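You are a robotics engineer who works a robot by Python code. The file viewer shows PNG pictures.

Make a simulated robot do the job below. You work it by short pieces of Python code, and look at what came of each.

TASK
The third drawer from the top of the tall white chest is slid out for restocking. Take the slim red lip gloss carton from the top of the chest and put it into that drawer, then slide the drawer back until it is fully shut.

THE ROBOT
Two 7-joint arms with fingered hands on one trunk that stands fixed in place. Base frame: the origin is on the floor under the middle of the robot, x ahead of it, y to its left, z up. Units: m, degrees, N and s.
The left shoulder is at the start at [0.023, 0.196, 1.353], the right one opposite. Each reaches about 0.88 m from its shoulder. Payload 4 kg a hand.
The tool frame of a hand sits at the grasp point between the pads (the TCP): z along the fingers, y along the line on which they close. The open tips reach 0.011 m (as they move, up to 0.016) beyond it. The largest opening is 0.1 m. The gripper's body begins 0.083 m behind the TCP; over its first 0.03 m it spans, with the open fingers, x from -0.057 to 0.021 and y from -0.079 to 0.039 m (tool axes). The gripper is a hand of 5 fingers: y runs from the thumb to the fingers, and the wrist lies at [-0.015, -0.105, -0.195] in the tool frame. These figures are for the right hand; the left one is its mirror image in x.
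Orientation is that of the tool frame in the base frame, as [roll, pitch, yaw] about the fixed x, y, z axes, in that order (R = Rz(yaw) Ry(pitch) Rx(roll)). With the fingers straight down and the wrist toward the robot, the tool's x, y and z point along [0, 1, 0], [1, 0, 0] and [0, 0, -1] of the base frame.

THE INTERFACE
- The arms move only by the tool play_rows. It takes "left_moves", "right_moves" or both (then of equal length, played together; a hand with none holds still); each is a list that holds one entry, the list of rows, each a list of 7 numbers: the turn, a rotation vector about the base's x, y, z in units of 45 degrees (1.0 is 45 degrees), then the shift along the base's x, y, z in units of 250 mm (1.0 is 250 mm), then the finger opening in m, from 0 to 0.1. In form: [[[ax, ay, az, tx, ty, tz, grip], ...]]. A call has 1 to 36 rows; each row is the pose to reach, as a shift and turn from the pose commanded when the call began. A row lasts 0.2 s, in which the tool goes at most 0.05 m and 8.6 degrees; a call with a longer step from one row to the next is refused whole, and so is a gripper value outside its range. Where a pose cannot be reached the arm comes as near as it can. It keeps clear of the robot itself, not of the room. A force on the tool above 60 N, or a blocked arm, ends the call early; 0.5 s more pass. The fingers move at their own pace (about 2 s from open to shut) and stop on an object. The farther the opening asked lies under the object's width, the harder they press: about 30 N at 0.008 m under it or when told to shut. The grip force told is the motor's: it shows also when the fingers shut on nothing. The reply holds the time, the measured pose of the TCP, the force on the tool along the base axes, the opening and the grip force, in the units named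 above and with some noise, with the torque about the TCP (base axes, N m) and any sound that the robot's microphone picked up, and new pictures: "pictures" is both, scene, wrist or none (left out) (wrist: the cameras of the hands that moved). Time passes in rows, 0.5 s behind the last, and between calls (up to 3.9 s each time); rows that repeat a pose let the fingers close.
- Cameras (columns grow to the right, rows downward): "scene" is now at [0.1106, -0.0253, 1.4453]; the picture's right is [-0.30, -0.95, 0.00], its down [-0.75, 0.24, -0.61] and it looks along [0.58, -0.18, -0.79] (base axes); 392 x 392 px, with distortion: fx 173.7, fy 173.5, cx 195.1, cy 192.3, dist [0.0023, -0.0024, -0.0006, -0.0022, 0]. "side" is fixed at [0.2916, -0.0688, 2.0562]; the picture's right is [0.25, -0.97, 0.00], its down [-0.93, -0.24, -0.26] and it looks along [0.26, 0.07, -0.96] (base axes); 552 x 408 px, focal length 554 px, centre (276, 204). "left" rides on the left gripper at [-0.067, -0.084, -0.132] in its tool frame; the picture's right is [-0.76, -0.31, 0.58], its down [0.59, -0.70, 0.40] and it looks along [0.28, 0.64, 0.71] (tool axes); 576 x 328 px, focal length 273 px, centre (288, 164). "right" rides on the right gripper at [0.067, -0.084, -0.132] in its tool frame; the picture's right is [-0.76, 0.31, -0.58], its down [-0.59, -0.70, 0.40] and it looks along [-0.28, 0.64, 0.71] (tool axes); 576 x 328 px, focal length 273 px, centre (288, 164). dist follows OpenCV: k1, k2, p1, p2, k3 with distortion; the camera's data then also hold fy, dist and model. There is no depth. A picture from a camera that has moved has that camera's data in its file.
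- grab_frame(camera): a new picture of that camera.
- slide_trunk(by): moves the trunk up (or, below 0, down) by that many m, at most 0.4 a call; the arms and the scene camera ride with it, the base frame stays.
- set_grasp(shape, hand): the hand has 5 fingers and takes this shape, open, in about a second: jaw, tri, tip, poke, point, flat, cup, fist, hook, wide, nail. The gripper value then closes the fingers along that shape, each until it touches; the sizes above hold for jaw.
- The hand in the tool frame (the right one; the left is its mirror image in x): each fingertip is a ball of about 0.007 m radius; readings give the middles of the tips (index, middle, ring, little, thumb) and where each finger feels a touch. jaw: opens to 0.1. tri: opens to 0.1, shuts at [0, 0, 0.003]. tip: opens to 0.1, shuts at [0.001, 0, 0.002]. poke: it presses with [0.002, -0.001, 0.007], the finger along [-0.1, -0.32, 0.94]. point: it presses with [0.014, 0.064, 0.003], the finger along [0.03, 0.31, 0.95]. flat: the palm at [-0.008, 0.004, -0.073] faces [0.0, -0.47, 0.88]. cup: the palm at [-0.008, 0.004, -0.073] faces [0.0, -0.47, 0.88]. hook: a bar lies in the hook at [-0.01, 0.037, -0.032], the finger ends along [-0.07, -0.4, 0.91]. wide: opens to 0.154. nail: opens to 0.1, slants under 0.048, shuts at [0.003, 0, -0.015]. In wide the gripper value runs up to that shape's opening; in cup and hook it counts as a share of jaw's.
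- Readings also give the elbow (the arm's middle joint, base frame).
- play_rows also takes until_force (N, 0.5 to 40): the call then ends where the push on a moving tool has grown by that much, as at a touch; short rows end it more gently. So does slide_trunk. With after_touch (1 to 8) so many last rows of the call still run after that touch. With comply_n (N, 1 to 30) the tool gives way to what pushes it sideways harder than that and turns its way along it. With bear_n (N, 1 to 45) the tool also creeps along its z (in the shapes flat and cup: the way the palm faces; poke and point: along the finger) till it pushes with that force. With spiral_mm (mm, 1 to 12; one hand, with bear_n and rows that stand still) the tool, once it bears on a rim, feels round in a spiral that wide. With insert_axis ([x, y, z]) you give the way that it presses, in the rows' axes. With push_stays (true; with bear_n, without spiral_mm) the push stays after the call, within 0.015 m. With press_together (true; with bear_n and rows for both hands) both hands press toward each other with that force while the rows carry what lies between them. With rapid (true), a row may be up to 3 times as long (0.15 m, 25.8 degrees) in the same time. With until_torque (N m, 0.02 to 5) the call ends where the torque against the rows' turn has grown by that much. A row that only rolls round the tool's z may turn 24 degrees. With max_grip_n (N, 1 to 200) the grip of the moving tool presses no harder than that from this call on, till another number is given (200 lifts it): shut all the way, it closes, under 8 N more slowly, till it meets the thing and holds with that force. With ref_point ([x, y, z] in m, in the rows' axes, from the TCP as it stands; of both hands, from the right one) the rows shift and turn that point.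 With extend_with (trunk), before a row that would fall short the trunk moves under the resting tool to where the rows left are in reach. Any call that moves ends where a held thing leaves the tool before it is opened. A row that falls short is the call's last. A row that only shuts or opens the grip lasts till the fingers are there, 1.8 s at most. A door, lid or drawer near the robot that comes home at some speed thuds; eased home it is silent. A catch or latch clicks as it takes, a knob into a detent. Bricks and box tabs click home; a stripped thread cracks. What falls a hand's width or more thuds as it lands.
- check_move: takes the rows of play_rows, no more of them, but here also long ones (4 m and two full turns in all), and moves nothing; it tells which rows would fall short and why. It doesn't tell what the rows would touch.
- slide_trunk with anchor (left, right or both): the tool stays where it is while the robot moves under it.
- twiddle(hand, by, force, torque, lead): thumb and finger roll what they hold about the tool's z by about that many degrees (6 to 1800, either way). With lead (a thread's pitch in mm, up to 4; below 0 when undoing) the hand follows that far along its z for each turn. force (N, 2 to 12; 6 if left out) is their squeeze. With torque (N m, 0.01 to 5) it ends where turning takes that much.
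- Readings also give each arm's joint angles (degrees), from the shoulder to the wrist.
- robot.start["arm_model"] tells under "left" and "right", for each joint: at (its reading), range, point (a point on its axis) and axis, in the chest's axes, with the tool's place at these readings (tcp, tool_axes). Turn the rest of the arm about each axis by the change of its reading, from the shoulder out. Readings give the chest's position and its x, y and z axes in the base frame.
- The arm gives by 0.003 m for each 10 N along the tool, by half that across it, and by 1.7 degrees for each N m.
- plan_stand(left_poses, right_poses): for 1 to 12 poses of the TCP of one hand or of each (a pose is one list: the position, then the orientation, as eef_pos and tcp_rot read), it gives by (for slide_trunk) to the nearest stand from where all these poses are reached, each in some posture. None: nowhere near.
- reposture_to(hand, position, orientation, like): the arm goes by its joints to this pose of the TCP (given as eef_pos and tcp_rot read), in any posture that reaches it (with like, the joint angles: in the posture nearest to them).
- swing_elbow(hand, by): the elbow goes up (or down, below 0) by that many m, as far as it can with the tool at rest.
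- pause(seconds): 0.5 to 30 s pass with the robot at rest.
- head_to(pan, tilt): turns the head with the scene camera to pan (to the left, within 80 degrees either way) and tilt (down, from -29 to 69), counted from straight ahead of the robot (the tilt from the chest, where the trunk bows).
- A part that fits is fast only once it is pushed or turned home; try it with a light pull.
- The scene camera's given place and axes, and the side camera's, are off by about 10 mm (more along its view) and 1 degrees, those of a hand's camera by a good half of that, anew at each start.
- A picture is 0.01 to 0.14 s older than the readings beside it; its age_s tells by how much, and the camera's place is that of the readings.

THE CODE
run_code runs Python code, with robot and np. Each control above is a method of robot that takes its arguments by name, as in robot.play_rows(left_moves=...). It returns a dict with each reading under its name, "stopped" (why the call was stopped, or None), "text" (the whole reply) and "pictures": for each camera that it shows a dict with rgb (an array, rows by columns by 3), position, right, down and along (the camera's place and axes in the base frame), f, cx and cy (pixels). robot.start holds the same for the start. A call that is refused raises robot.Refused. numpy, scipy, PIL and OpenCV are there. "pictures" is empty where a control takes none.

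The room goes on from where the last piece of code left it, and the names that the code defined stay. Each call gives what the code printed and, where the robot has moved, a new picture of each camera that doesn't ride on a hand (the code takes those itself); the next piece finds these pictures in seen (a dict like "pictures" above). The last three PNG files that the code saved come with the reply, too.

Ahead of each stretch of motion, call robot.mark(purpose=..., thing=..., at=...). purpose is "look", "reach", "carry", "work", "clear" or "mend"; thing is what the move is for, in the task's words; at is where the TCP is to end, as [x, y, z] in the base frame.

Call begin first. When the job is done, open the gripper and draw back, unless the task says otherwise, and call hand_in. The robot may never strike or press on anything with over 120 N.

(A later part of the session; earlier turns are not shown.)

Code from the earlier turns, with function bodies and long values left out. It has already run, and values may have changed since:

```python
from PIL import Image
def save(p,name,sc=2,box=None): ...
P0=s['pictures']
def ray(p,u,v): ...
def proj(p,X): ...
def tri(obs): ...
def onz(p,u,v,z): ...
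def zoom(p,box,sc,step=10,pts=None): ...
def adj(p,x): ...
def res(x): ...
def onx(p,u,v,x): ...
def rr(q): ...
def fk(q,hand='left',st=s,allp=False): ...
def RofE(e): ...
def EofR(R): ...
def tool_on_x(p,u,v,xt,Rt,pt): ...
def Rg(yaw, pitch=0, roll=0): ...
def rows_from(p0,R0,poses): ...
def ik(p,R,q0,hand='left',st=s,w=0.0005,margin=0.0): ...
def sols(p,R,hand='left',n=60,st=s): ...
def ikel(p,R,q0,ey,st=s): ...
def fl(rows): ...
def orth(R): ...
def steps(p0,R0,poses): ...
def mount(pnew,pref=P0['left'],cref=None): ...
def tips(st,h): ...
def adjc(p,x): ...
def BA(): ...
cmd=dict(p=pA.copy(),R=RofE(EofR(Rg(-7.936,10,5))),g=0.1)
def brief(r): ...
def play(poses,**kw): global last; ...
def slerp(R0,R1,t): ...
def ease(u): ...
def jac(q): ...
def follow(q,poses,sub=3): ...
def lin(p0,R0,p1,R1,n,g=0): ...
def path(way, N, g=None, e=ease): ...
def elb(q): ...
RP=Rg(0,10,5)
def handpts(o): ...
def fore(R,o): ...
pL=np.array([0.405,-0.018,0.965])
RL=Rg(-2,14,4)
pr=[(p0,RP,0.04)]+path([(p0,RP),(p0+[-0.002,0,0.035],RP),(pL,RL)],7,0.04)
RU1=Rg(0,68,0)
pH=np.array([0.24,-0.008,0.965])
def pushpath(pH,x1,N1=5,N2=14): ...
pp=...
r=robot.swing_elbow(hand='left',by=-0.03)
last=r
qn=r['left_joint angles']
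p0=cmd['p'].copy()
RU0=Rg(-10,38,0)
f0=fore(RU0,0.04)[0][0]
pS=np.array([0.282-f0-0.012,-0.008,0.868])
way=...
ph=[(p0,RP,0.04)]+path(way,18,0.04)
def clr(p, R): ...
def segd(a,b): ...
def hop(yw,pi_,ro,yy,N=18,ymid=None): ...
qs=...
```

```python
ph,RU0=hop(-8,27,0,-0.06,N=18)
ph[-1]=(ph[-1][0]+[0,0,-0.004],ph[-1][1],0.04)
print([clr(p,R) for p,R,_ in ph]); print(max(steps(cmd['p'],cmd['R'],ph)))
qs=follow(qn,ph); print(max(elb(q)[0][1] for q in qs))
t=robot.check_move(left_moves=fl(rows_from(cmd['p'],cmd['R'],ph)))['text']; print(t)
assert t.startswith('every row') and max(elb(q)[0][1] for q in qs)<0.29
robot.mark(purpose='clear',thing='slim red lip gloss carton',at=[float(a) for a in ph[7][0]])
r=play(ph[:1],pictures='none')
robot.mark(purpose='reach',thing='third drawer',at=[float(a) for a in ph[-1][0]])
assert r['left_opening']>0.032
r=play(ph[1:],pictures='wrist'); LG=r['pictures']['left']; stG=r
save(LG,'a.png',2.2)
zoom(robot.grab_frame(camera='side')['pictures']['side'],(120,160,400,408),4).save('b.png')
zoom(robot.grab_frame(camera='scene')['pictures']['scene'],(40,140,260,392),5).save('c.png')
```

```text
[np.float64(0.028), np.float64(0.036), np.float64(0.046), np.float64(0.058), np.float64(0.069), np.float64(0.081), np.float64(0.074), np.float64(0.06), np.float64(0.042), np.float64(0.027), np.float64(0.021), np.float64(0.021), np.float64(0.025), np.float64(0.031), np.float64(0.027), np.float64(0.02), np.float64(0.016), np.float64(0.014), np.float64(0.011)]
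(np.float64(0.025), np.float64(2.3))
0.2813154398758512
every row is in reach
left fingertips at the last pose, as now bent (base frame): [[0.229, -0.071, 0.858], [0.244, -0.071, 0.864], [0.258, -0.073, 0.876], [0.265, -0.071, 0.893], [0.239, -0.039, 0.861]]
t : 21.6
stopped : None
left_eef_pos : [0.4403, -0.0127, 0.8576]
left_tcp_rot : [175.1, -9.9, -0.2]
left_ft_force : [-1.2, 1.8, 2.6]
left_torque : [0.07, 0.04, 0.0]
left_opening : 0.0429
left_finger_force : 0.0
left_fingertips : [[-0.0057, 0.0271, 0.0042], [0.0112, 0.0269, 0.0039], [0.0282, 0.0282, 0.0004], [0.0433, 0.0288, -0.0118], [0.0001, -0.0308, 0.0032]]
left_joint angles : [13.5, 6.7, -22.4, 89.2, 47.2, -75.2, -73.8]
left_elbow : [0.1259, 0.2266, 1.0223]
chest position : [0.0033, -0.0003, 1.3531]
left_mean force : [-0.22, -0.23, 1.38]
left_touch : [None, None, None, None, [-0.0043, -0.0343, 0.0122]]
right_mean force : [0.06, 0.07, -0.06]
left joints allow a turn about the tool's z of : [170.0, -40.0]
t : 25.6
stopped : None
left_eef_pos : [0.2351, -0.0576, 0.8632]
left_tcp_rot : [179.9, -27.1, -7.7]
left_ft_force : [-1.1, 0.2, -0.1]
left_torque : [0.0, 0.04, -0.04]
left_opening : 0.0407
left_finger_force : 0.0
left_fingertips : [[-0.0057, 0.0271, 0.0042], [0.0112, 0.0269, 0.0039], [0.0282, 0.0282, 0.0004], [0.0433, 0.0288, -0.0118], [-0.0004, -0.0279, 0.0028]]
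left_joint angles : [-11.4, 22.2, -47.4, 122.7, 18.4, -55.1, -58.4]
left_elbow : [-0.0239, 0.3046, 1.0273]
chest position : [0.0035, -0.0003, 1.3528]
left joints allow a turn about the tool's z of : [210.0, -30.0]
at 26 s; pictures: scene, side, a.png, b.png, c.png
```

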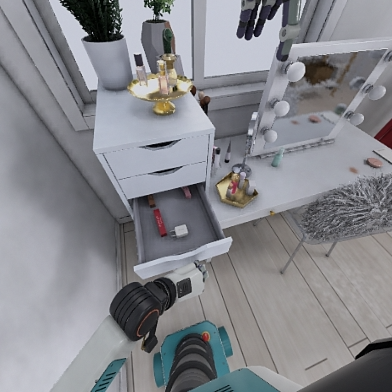

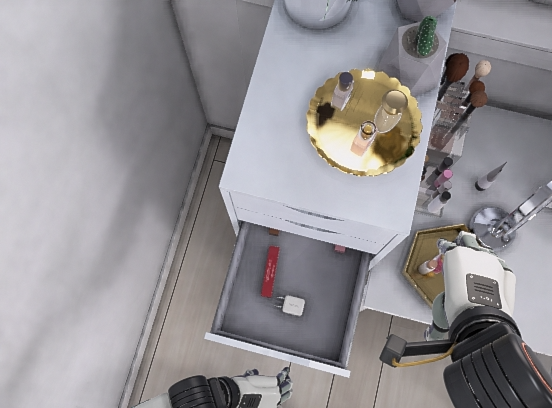

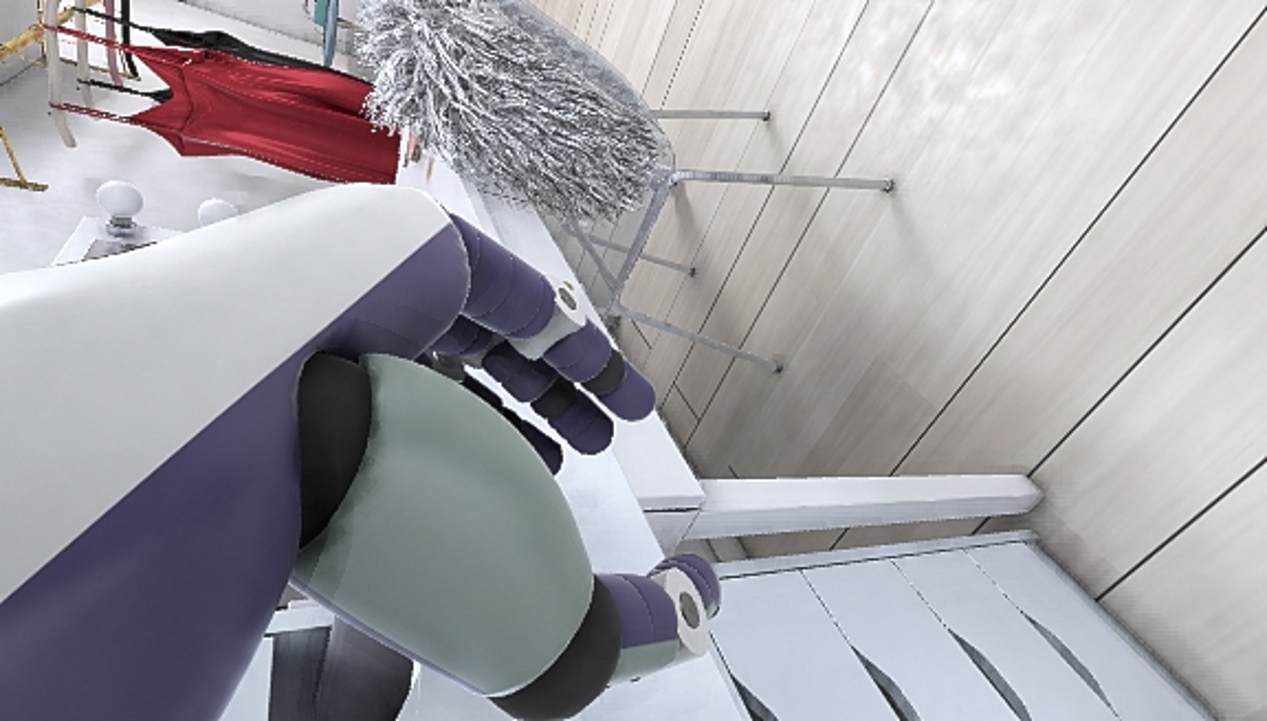

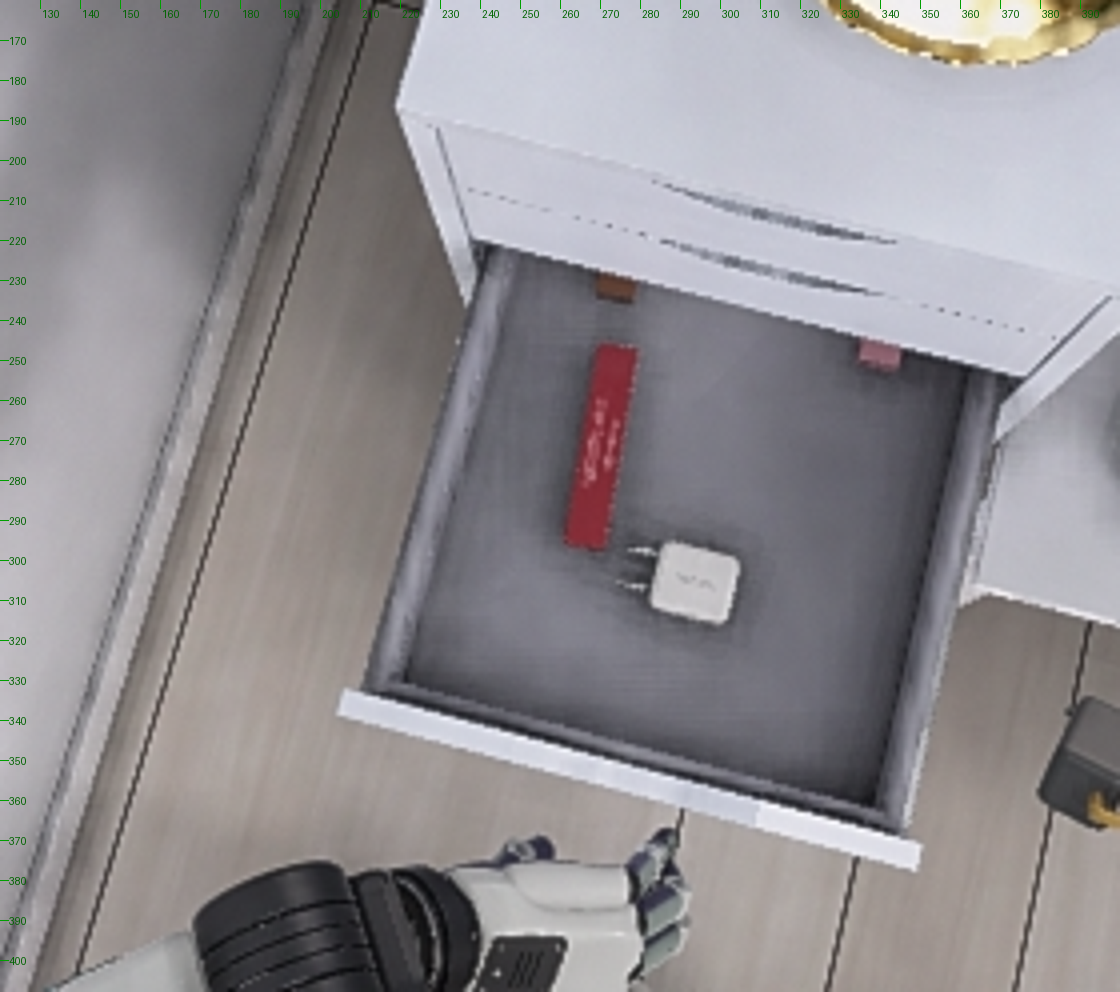

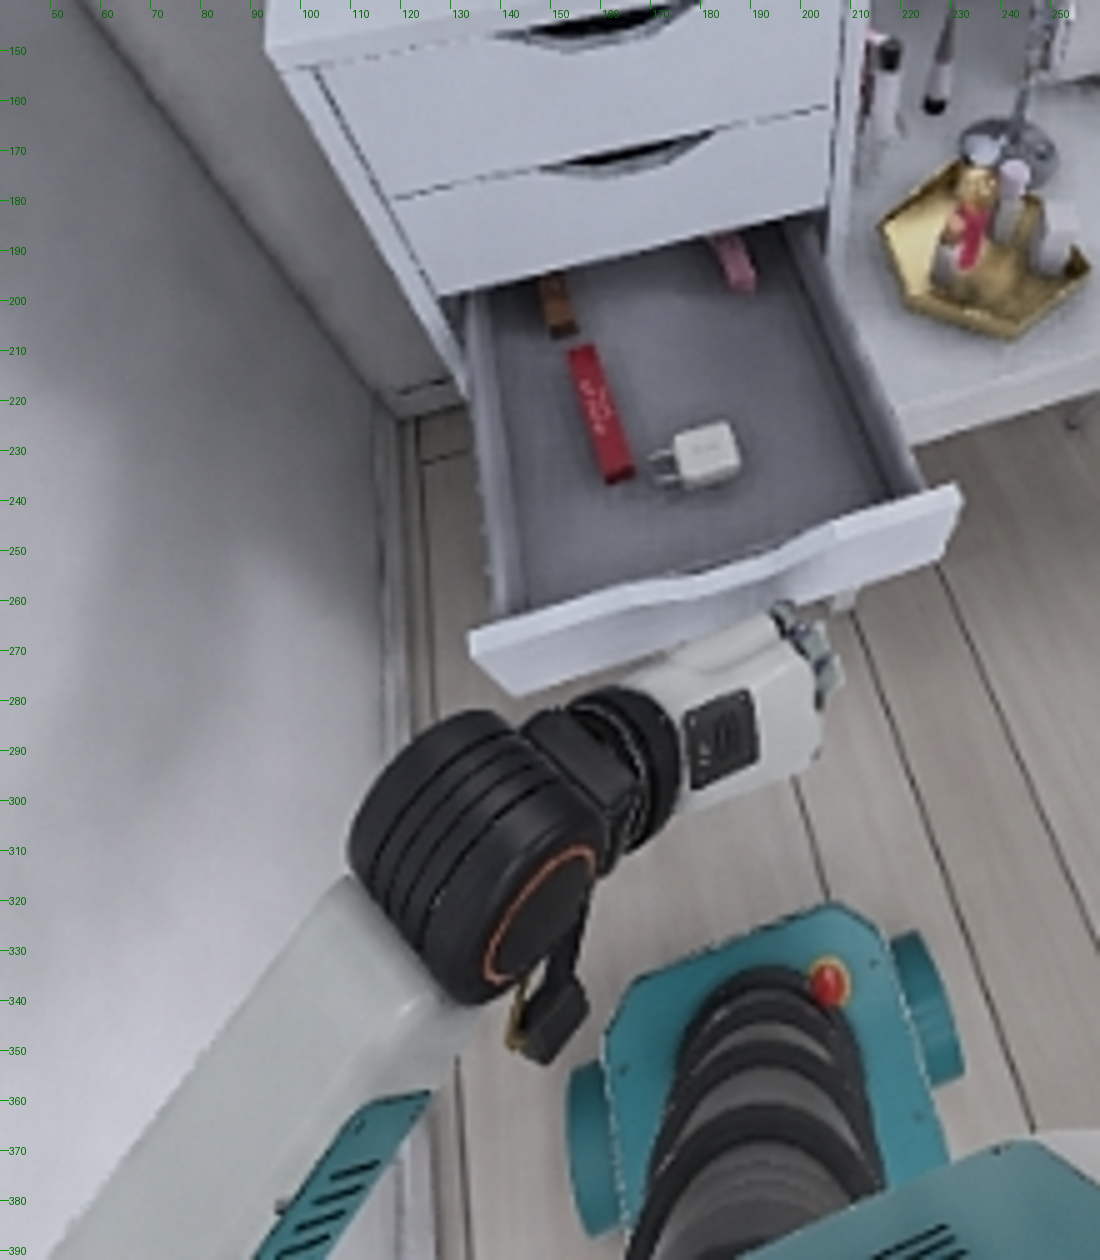

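```python
qn=last['left_joint angles']; pS=cmd['p'].copy(); RU1=Rg(0,65,0)
ringT=np.array([0.035,0.028,-0.005]); ring0=pS+RU0@ringT; xt0=pS[0]+fore(RU0,0.04)[0][0]
def pushpose(xt,R):
    rg=R@ringT; return (np.array([xt-fore(R,0.04)[0][0],ring0[1]-rg[1],ring0[2]-rg[2]]),R,0.04)
N=19; pu=[]
for i in range(1,N+1):
    u=i/N; u=0.8*u*u*(3-2*u)+0.2*u
    w=np.clip((u-0.12)/0.8,0,1)
    pu.append(pushpose(xt0+(0.513-xt0)*u,slerp(RU0,RU1,w)))
qs=follow(qn,pu)
for (p,R,_),qq in list(zip(pu,qs))[::2]:
    e=elb(qq); print(p.round(3),qq.round(),e[0].round(3),round(segd(e[0],e[2]),3))
print(max(steps(cmd['p'],cmd['R'],pu)),fore(RU1,0.04))
t=robot.check_move(left_moves=fl(rows_from(cmd['p'],cmd['R'],pu+[pushpose(0.545,RU1)])))['text']; print(t)
assert t.startswith('every row') and max(elb(q)[0][1] for q in qs)<0.312
robot.mark(purpose='work',thing='third drawer',at=[float(a) for a in pushpose(0.531,RU1)[0]])
r=play(pu,pictures='wrist'); LH=r['pictures']['left']; stH=r
print(np.array(tips(r,'left')))
save(LH,'a.png',2.2)
zoom(robot.grab_frame(camera='side')['pictures']['side'],(180,160,420,340),5).save('b.png')
zoom(robot.grab_frame(camera='scene')['pictures']['scene'],(80,110,240,290),6).save('c.png')
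```

```text
[ 0.239 -0.06   0.864] [-11.  22. -48. 122.  19. -55. -59.] [-0.02   0.302  1.028] 0.174
[ 0.255 -0.06   0.864] [ -8.  21. -47. 120.  21. -56. -59.] [-0.007  0.3    1.026] 0.186
[ 0.282 -0.06   0.862] [ -6.  20. -46. 118.  21. -53. -60.] [0.005 0.296 1.024] 0.195
[ 0.316 -0.061  0.86 ] [ -5.  19. -46. 114.  18. -47. -62.] [0.013 0.291 1.022] 0.203
[ 0.355 -0.062  0.857] [ -3.  18. -45. 109.  15. -40. -64.] [0.023 0.283 1.02 ] 0.211
[ 0.395 -0.062  0.855] [ -1.  16. -44. 103.  13. -32. -66.] [0.035 0.273 1.017] 0.218
[ 0.43  -0.063  0.853] [  1.  14. -43.  97.  10. -24. -68.] [0.047 0.26  1.015] 0.223
[ 0.46  -0.064  0.851] [  3.  12. -42.  91.   7. -16. -70.] [0.059 0.247 1.014] 0.225
[ 0.483 -0.064  0.851] [  5.  10. -42.  86.   7. -13. -70.] [0.073 0.24  1.015] 0.231
[ 0.494 -0.064  0.851] [  7.  10. -43.  85.   8. -12. -70.] [0.084 0.239 1.017] 0.238
(np.float64(0.02), np.float64(3.6)) ((np.float64(0.01931700085403553), 'tip', 2), (np.float64(0.010718923361109953), 'thumb', 4))
every row is in reach
left fingertips at the last pose, as now bent (base frame): [[0.527, -0.09, 0.843], [0.534, -0.09, 0.858], [0.538, -0.091, 0.875], [0.533, -0.092, 0.894], [0.528, -0.035, 0.849]]
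t : 29.9
stopped : None
left_eef_pos : [0.4931, -0.0624, 0.8519]
left_tcp_rot : [-180.0, -64.9, -0.2]
left_ft_force : [-1.9, -0.1, -0.1]
left_torque : [0.03, -0.03, -0.08]
left_opening : 0.0405
left_finger_force : 0.0
left_fingertips : [[-0.0057, 0.0271, 0.0042], [0.0112, 0.0269, 0.0039], [0.0273, 0.0283, 0.0017], [0.0433, 0.0288, -0.0118], [-0.0004, -0.0279, 0.0028]]
left_joint angles : [7.4, 11.2, -43.1, 85.3, 7.3, -12.7, -68.5]
left_elbow : [0.0845, 0.2393, 1.0172]
chest position : [0.0034, -0.0003, 1.353]
left_touch : [None, None, [0.0322, 0.0304, 0.0075], None, None]
left joints allow a turn about the tool's z of : [210.0, -60.0]
[[ 0.4944 -0.0895  0.845 ]
 [ 0.5013 -0.0893  0.8604]
 [ 0.5061 -0.0907  0.8759]
 [ 0.5007 -0.0912  0.8961]
 [ 0.4956 -0.0345  0.8504]]
at 30 s; pictures: scene, side, a.png, b.png, c.png
```

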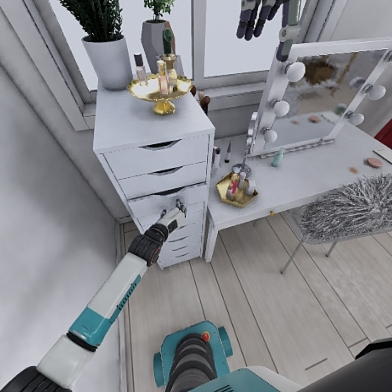

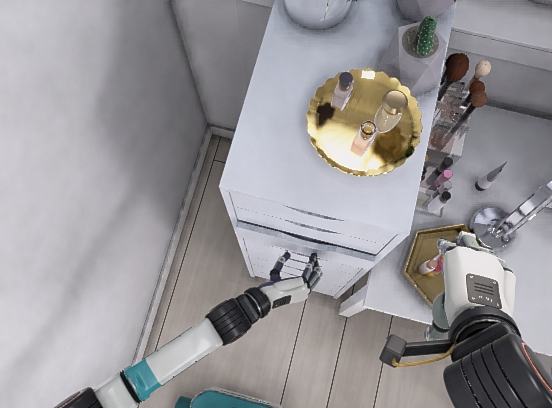

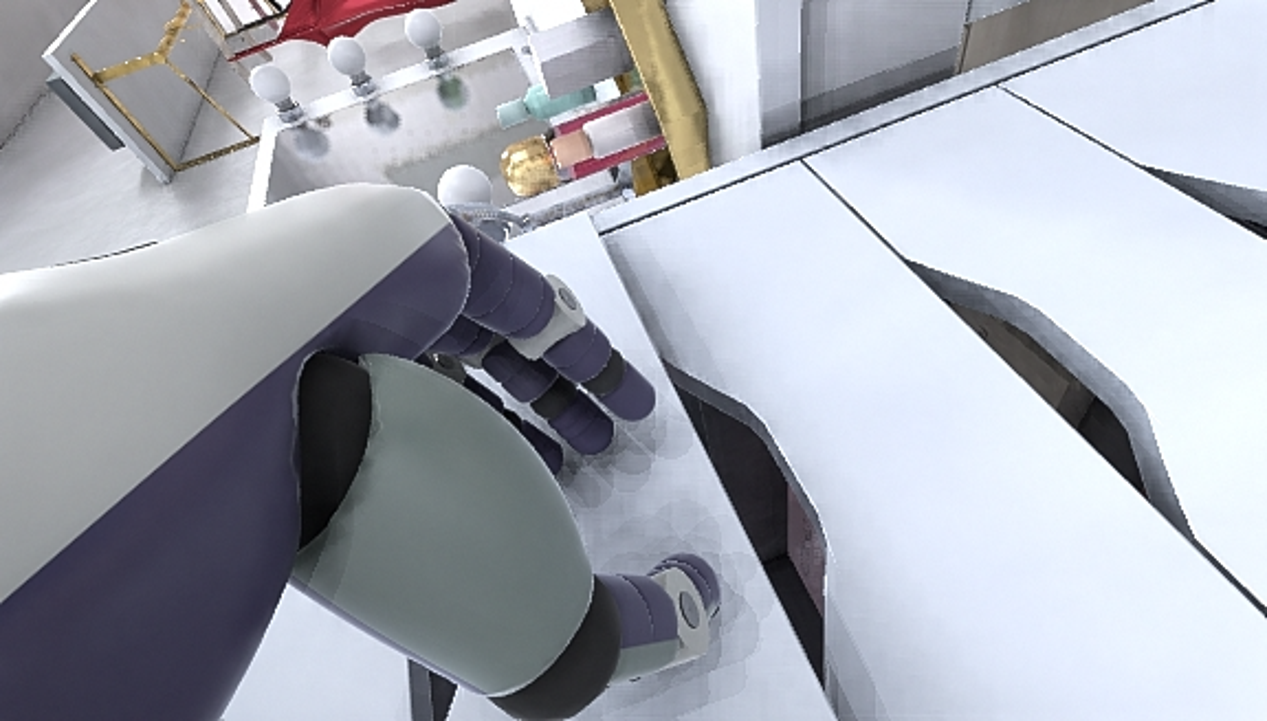

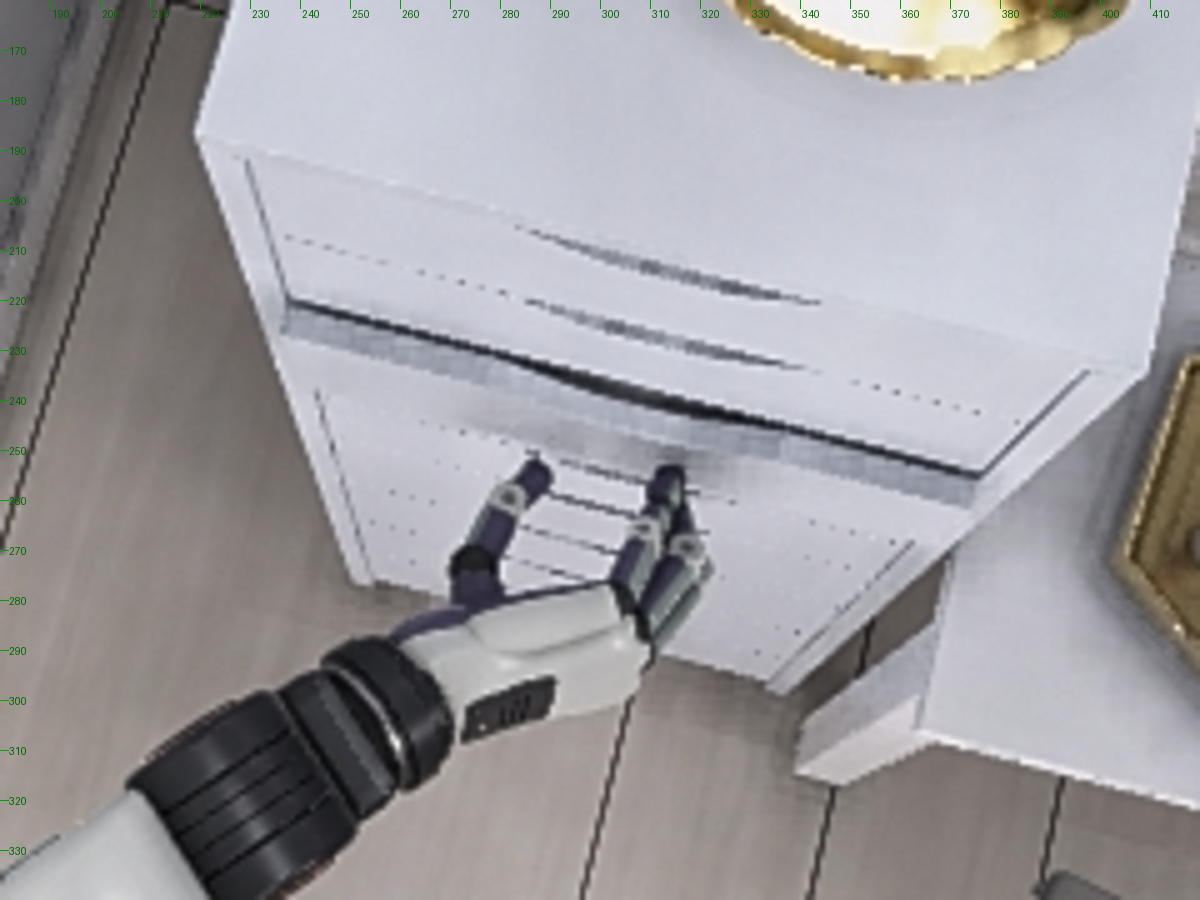

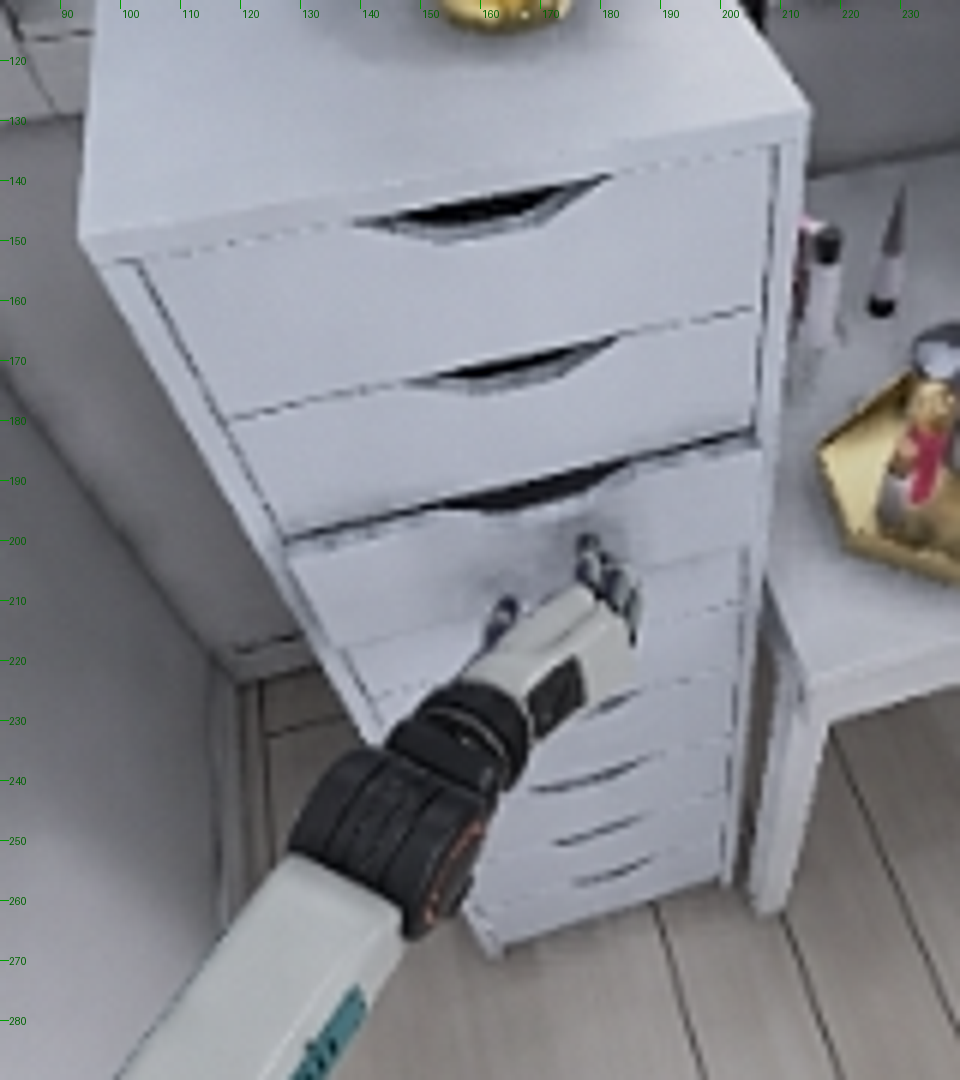

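```python
p0=cmd['p'].copy()
poses=[(p0+[d,0,0],RU1,0.04) for d in(0.004,0.008,0.012,0.015,0.0175,0.0195,0.0215,0.0235,0.0255,0.0275)]
robot.mark(purpose='work',thing='third drawer',at=[float(a) for a in p0+[0.019,0,0]])
r=play(poses,until_force=8,pictures='wrist'); LI=r['pictures']['left']; stI=r
print(np.array(tips(r,'left')))
save(LI,'a.png',2.2)
zoom(robot.grab_frame(camera='side')['pictures']['side'],(180,160,420,340),5).save('b.png')
zoom(robot.grab_frame(camera='scene')['pictures']['scene'],(80,110,240,290),6).save('c.png')
```

```text
t : 32.3
stopped : stopped in row 9 (left hand): the force on the tool changed by as much as was asked; the commanded pose now lies on the row's line, as far along as the tool got
left_eef_pos : [0.512, -0.063, 0.8517]
left_tcp_rot : [179.7, -65.3, -0.4]
left_ft_force : [-5.6, 0.7, 0.4]
left_torque : [-0.01, -0.13, -0.1]
left_opening : 0.0404
left_finger_force : 0.1
left_fingertips : [[-0.0057, 0.0271, 0.0042], [0.0112, 0.0269, 0.0039], [0.028, 0.0279, -0.0001], [0.0433, 0.0288, -0.0118], [-0.0004, -0.0279, 0.0028]]
left_joint angles : [11.0, 11.5, -45.0, 82.0, 9.0, -11.2, -67.6]
left_elbow : [0.1036, 0.2417, 1.0226]
chest position : [0.0027, 0.0004, 1.353]
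left_touch : [None, None, [0.0323, 0.03, 0.008], None, None]
left joints allow a turn about the tool's z of : [210.0, -60.0]
stopped in row 9 (left hand) : the force on the tool changed by as much as was asked; the commanded pose now lies on the row's line, as far along as the tool got
[[ 0.5131 -0.0901  0.8448]
 [ 0.5199 -0.09    0.8603]
 [ 0.5233 -0.091   0.8772]
 [ 0.519  -0.0918  0.896 ]
 [ 0.5147 -0.0351  0.8501]]
at 32 s; pictures: scene, side, a.png, b.png, c.png
```

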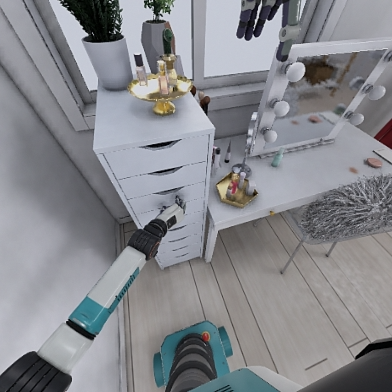

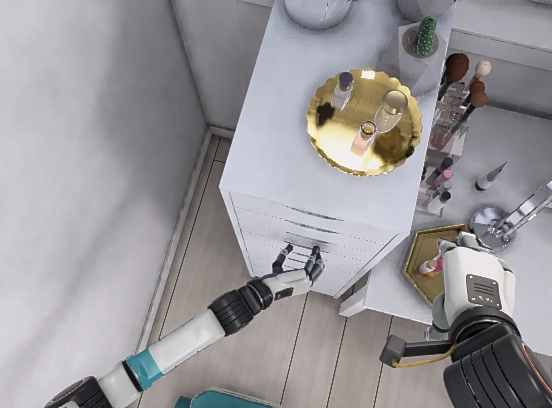

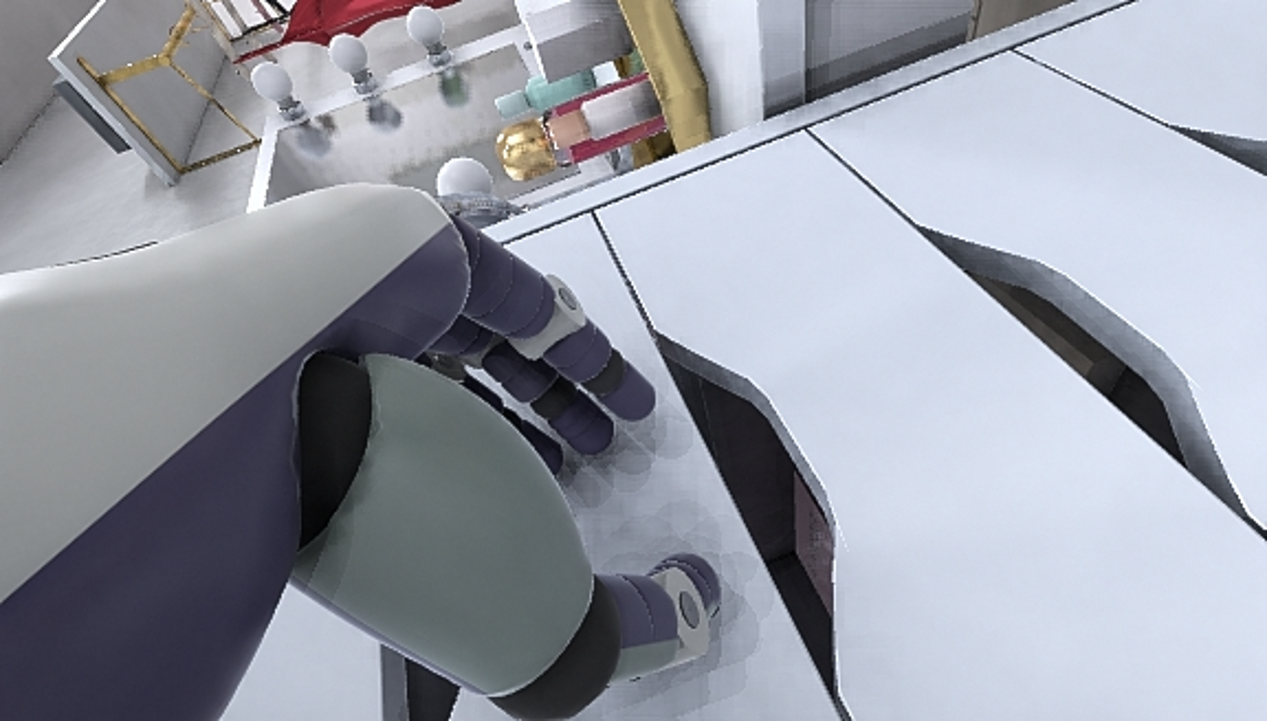

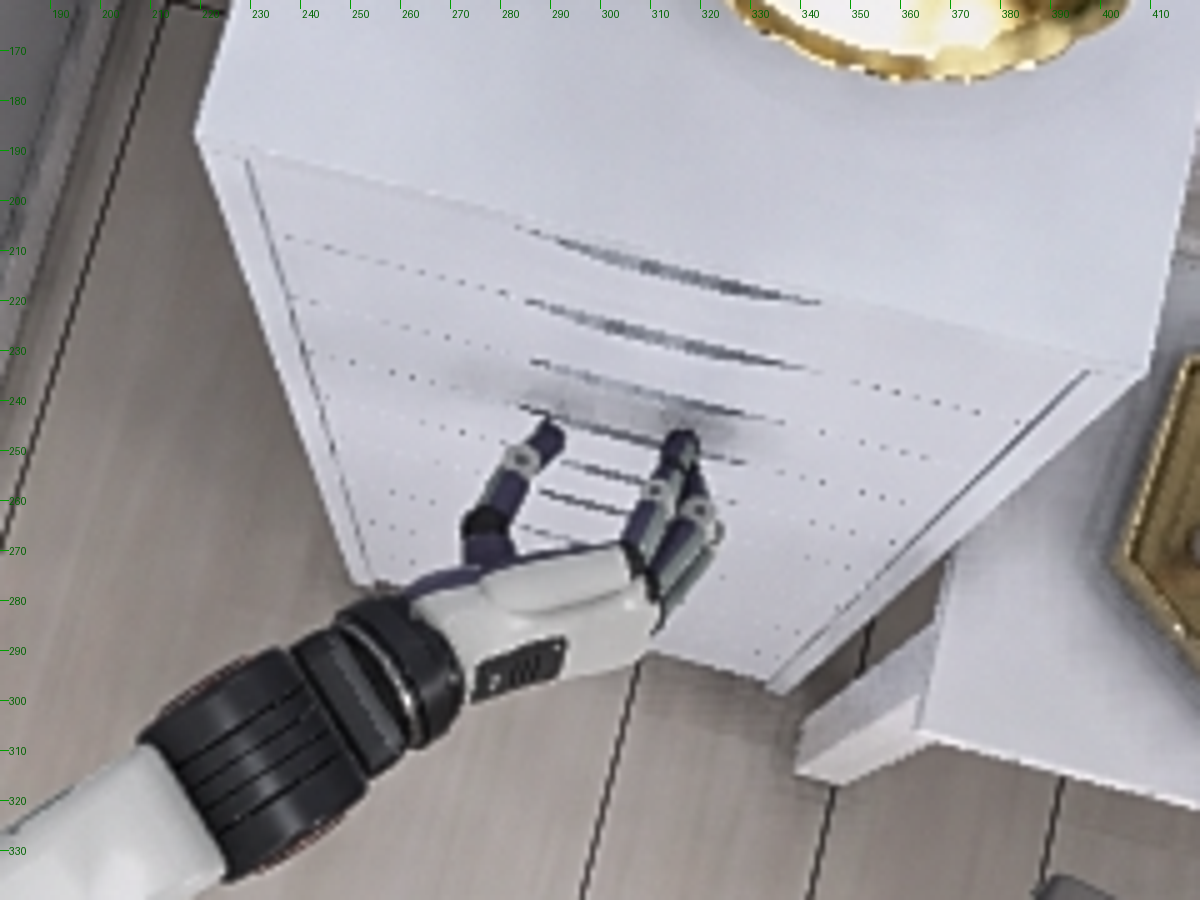

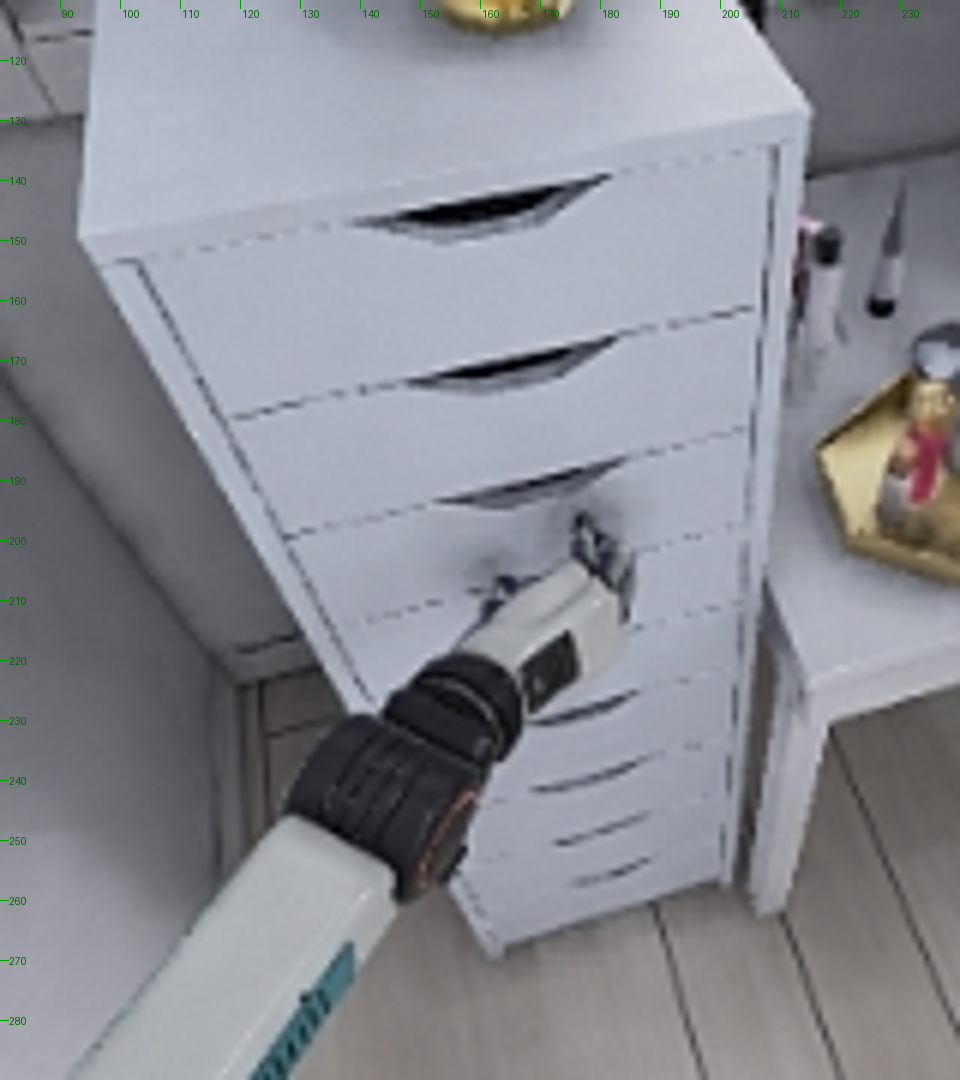

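```python
p0=cmd['p'].copy(); pE=p0+[-0.115,0,0.025]; N=9
poses=[(p0+(pE-p0)*np.array([ease(i/N),1,ease(i/N)**2]),slerp(RU1,Rg(0,55,0),ease(i/N)**2),0.04+0.06*min(1,max(0,(i-1)/6))) for i in range(1,N+1)]
qs=follow(last['left_joint angles'],poses); print(max(elb(q)[0][1] for q in qs))
t=robot.check_move(left_moves=fl(rows_from(cmd['p'],RU1,poses)))['text']; print(t)
assert t.startswith('every row') and max(elb(q)[0][1] for q in qs)<0.29
cmd['R']=RU1
robot.mark(purpose='clear',thing='third drawer',at=[float(a) for a in pE])
r=play(poses,pictures='wrist')
save(r['pictures']['left'],'a.png',2.2)
sd=robot.grab_frame(camera='side')['pictures']['side']
a=zoom(P0['side'],(190,0,552,340),2);b=zoom(sd,(190,0,552,340),2)
im=Image.new('RGB',(a.width*2,a.height));im.paste(a,(0,0));im.paste(b,(a.width,0));im.save('b.png')
zoom(robot.grab_frame(camera='scene')['pictures']['scene'],(80,40,260,290),5).save('c.png')
```

```text
0.25694180786661275
every row is in reach
left fingertips at the last pose, as now bent (base frame): [[0.397, -0.09, 0.868], [0.407, -0.09, 0.882], [0.414, -0.091, 0.898], [0.412, -0.092, 0.917], [0.4, -0.035, 0.873]]
t : 34.5
stopped : None
left_eef_pos : [0.3962, -0.0628, 0.8745]
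left_tcp_rot : [-179.6, -55.0, -0.2]
left_ft_force : [-0.3, 0.0, 0.0]
left_torque : [-0.02, 0.0, 0.0]
left_opening : 0.0997
left_finger_force : 0.1
left_fingertips : [[-0.0069, 0.0562, 0.0001], [0.0112, 0.0573, 0.0047], [0.0291, 0.0561, 0.0008], [0.0436, 0.0527, -0.0209], [0.0008, -0.0575, 0.0027]]
left_joint angles : [-4.9, 14.0, -41.9, 106.5, 4.5, -30.3, -64.9]
left_elbow : [0.0124, 0.2595, 1.0157]
chest position : [0.0034, -0.0006, 1.353]
left joints allow a turn about the tool's z of : [200.0, -50.0]
at 34 s; pictures: scene, side, a.png, b.png, c.png
```

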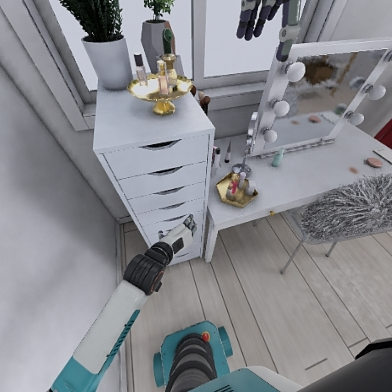

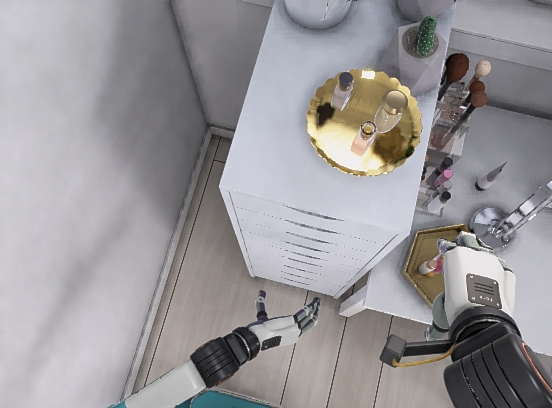

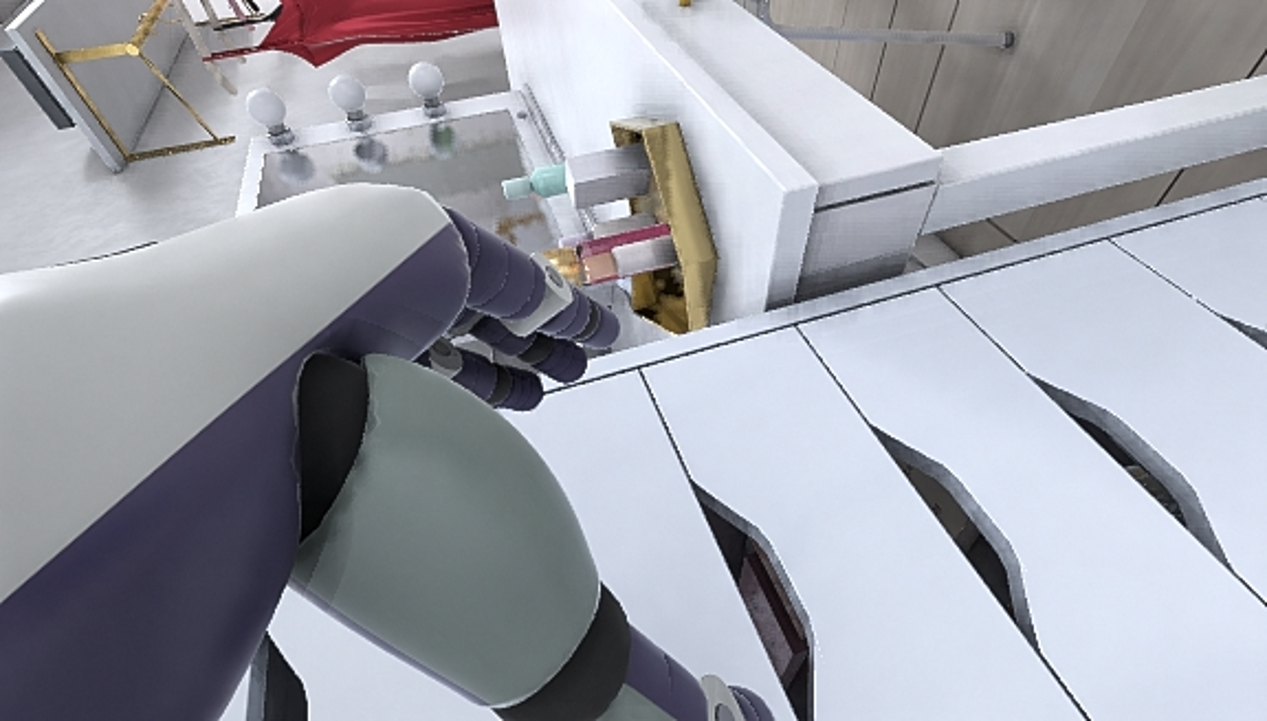

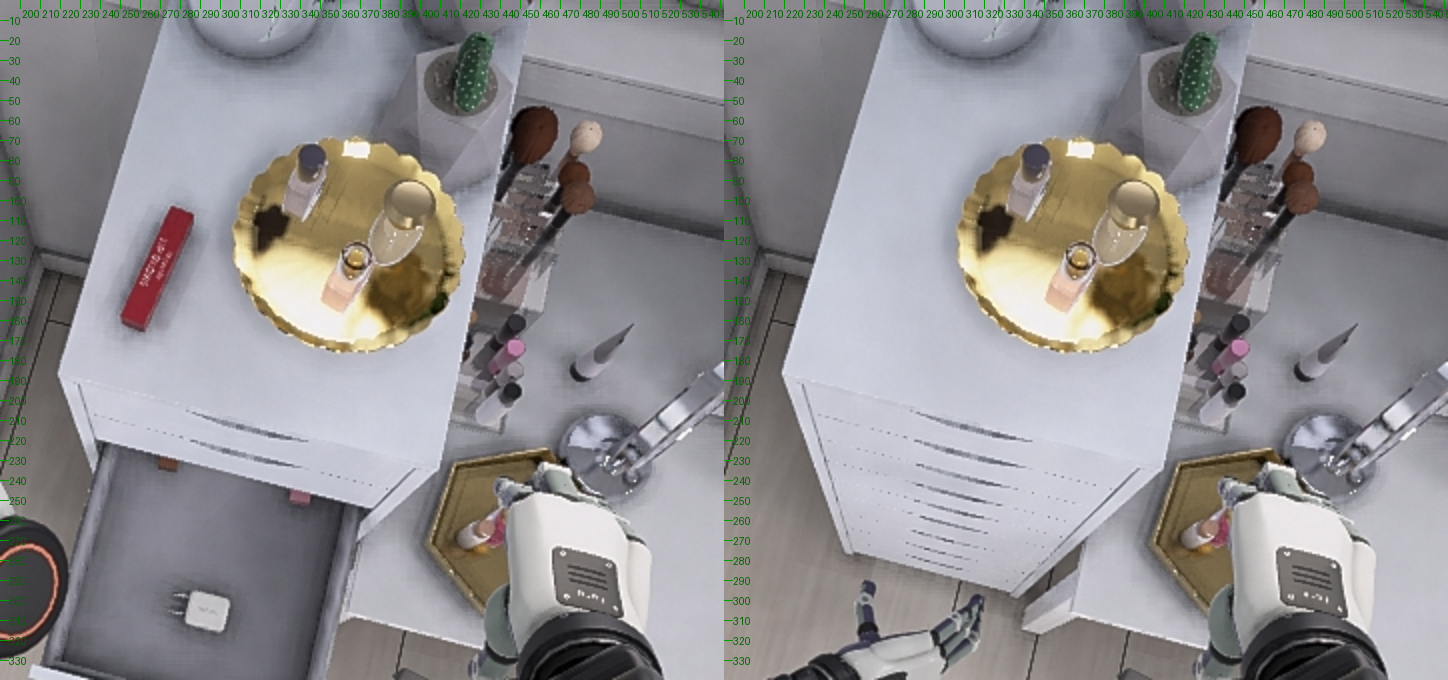

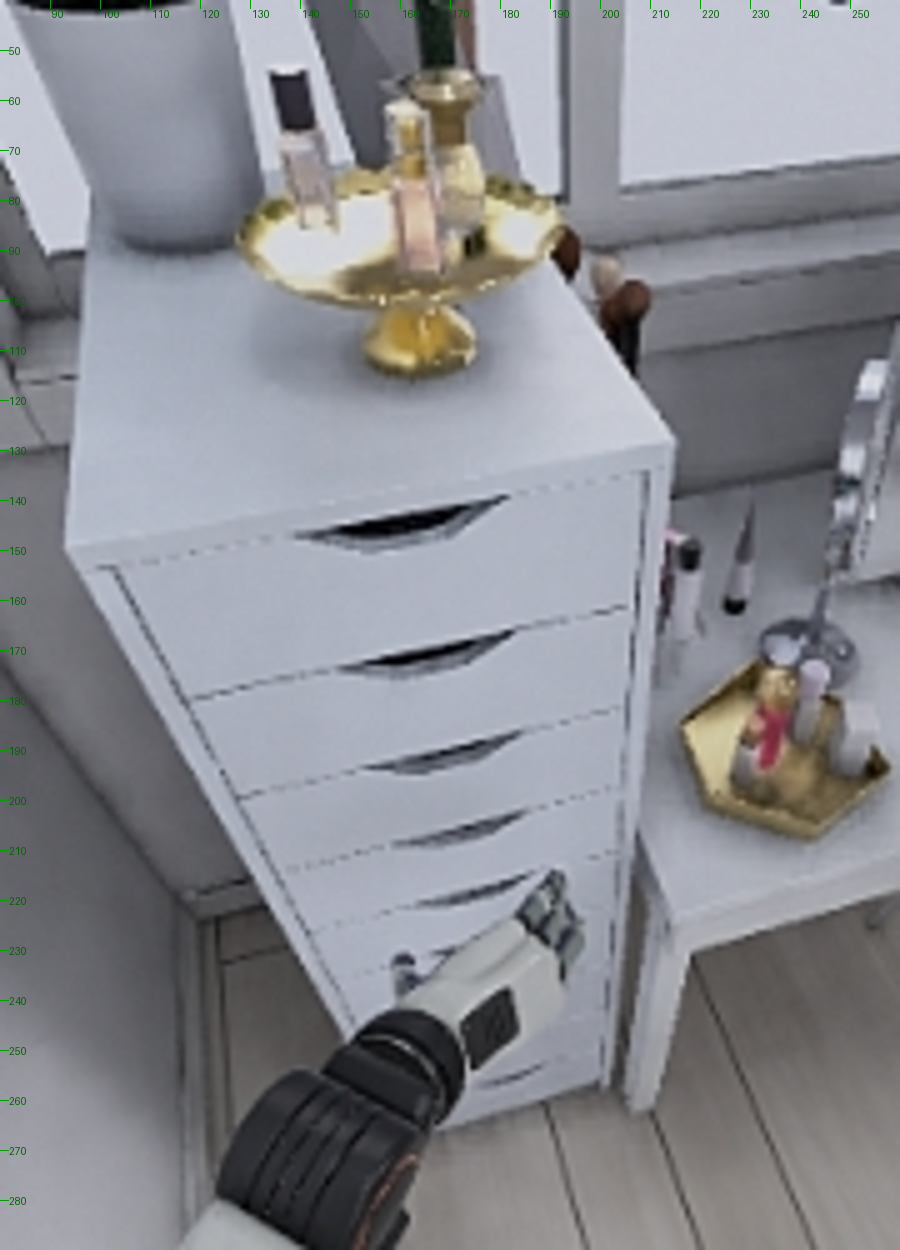

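Request:
hand_in()

```text
Handed in.
```

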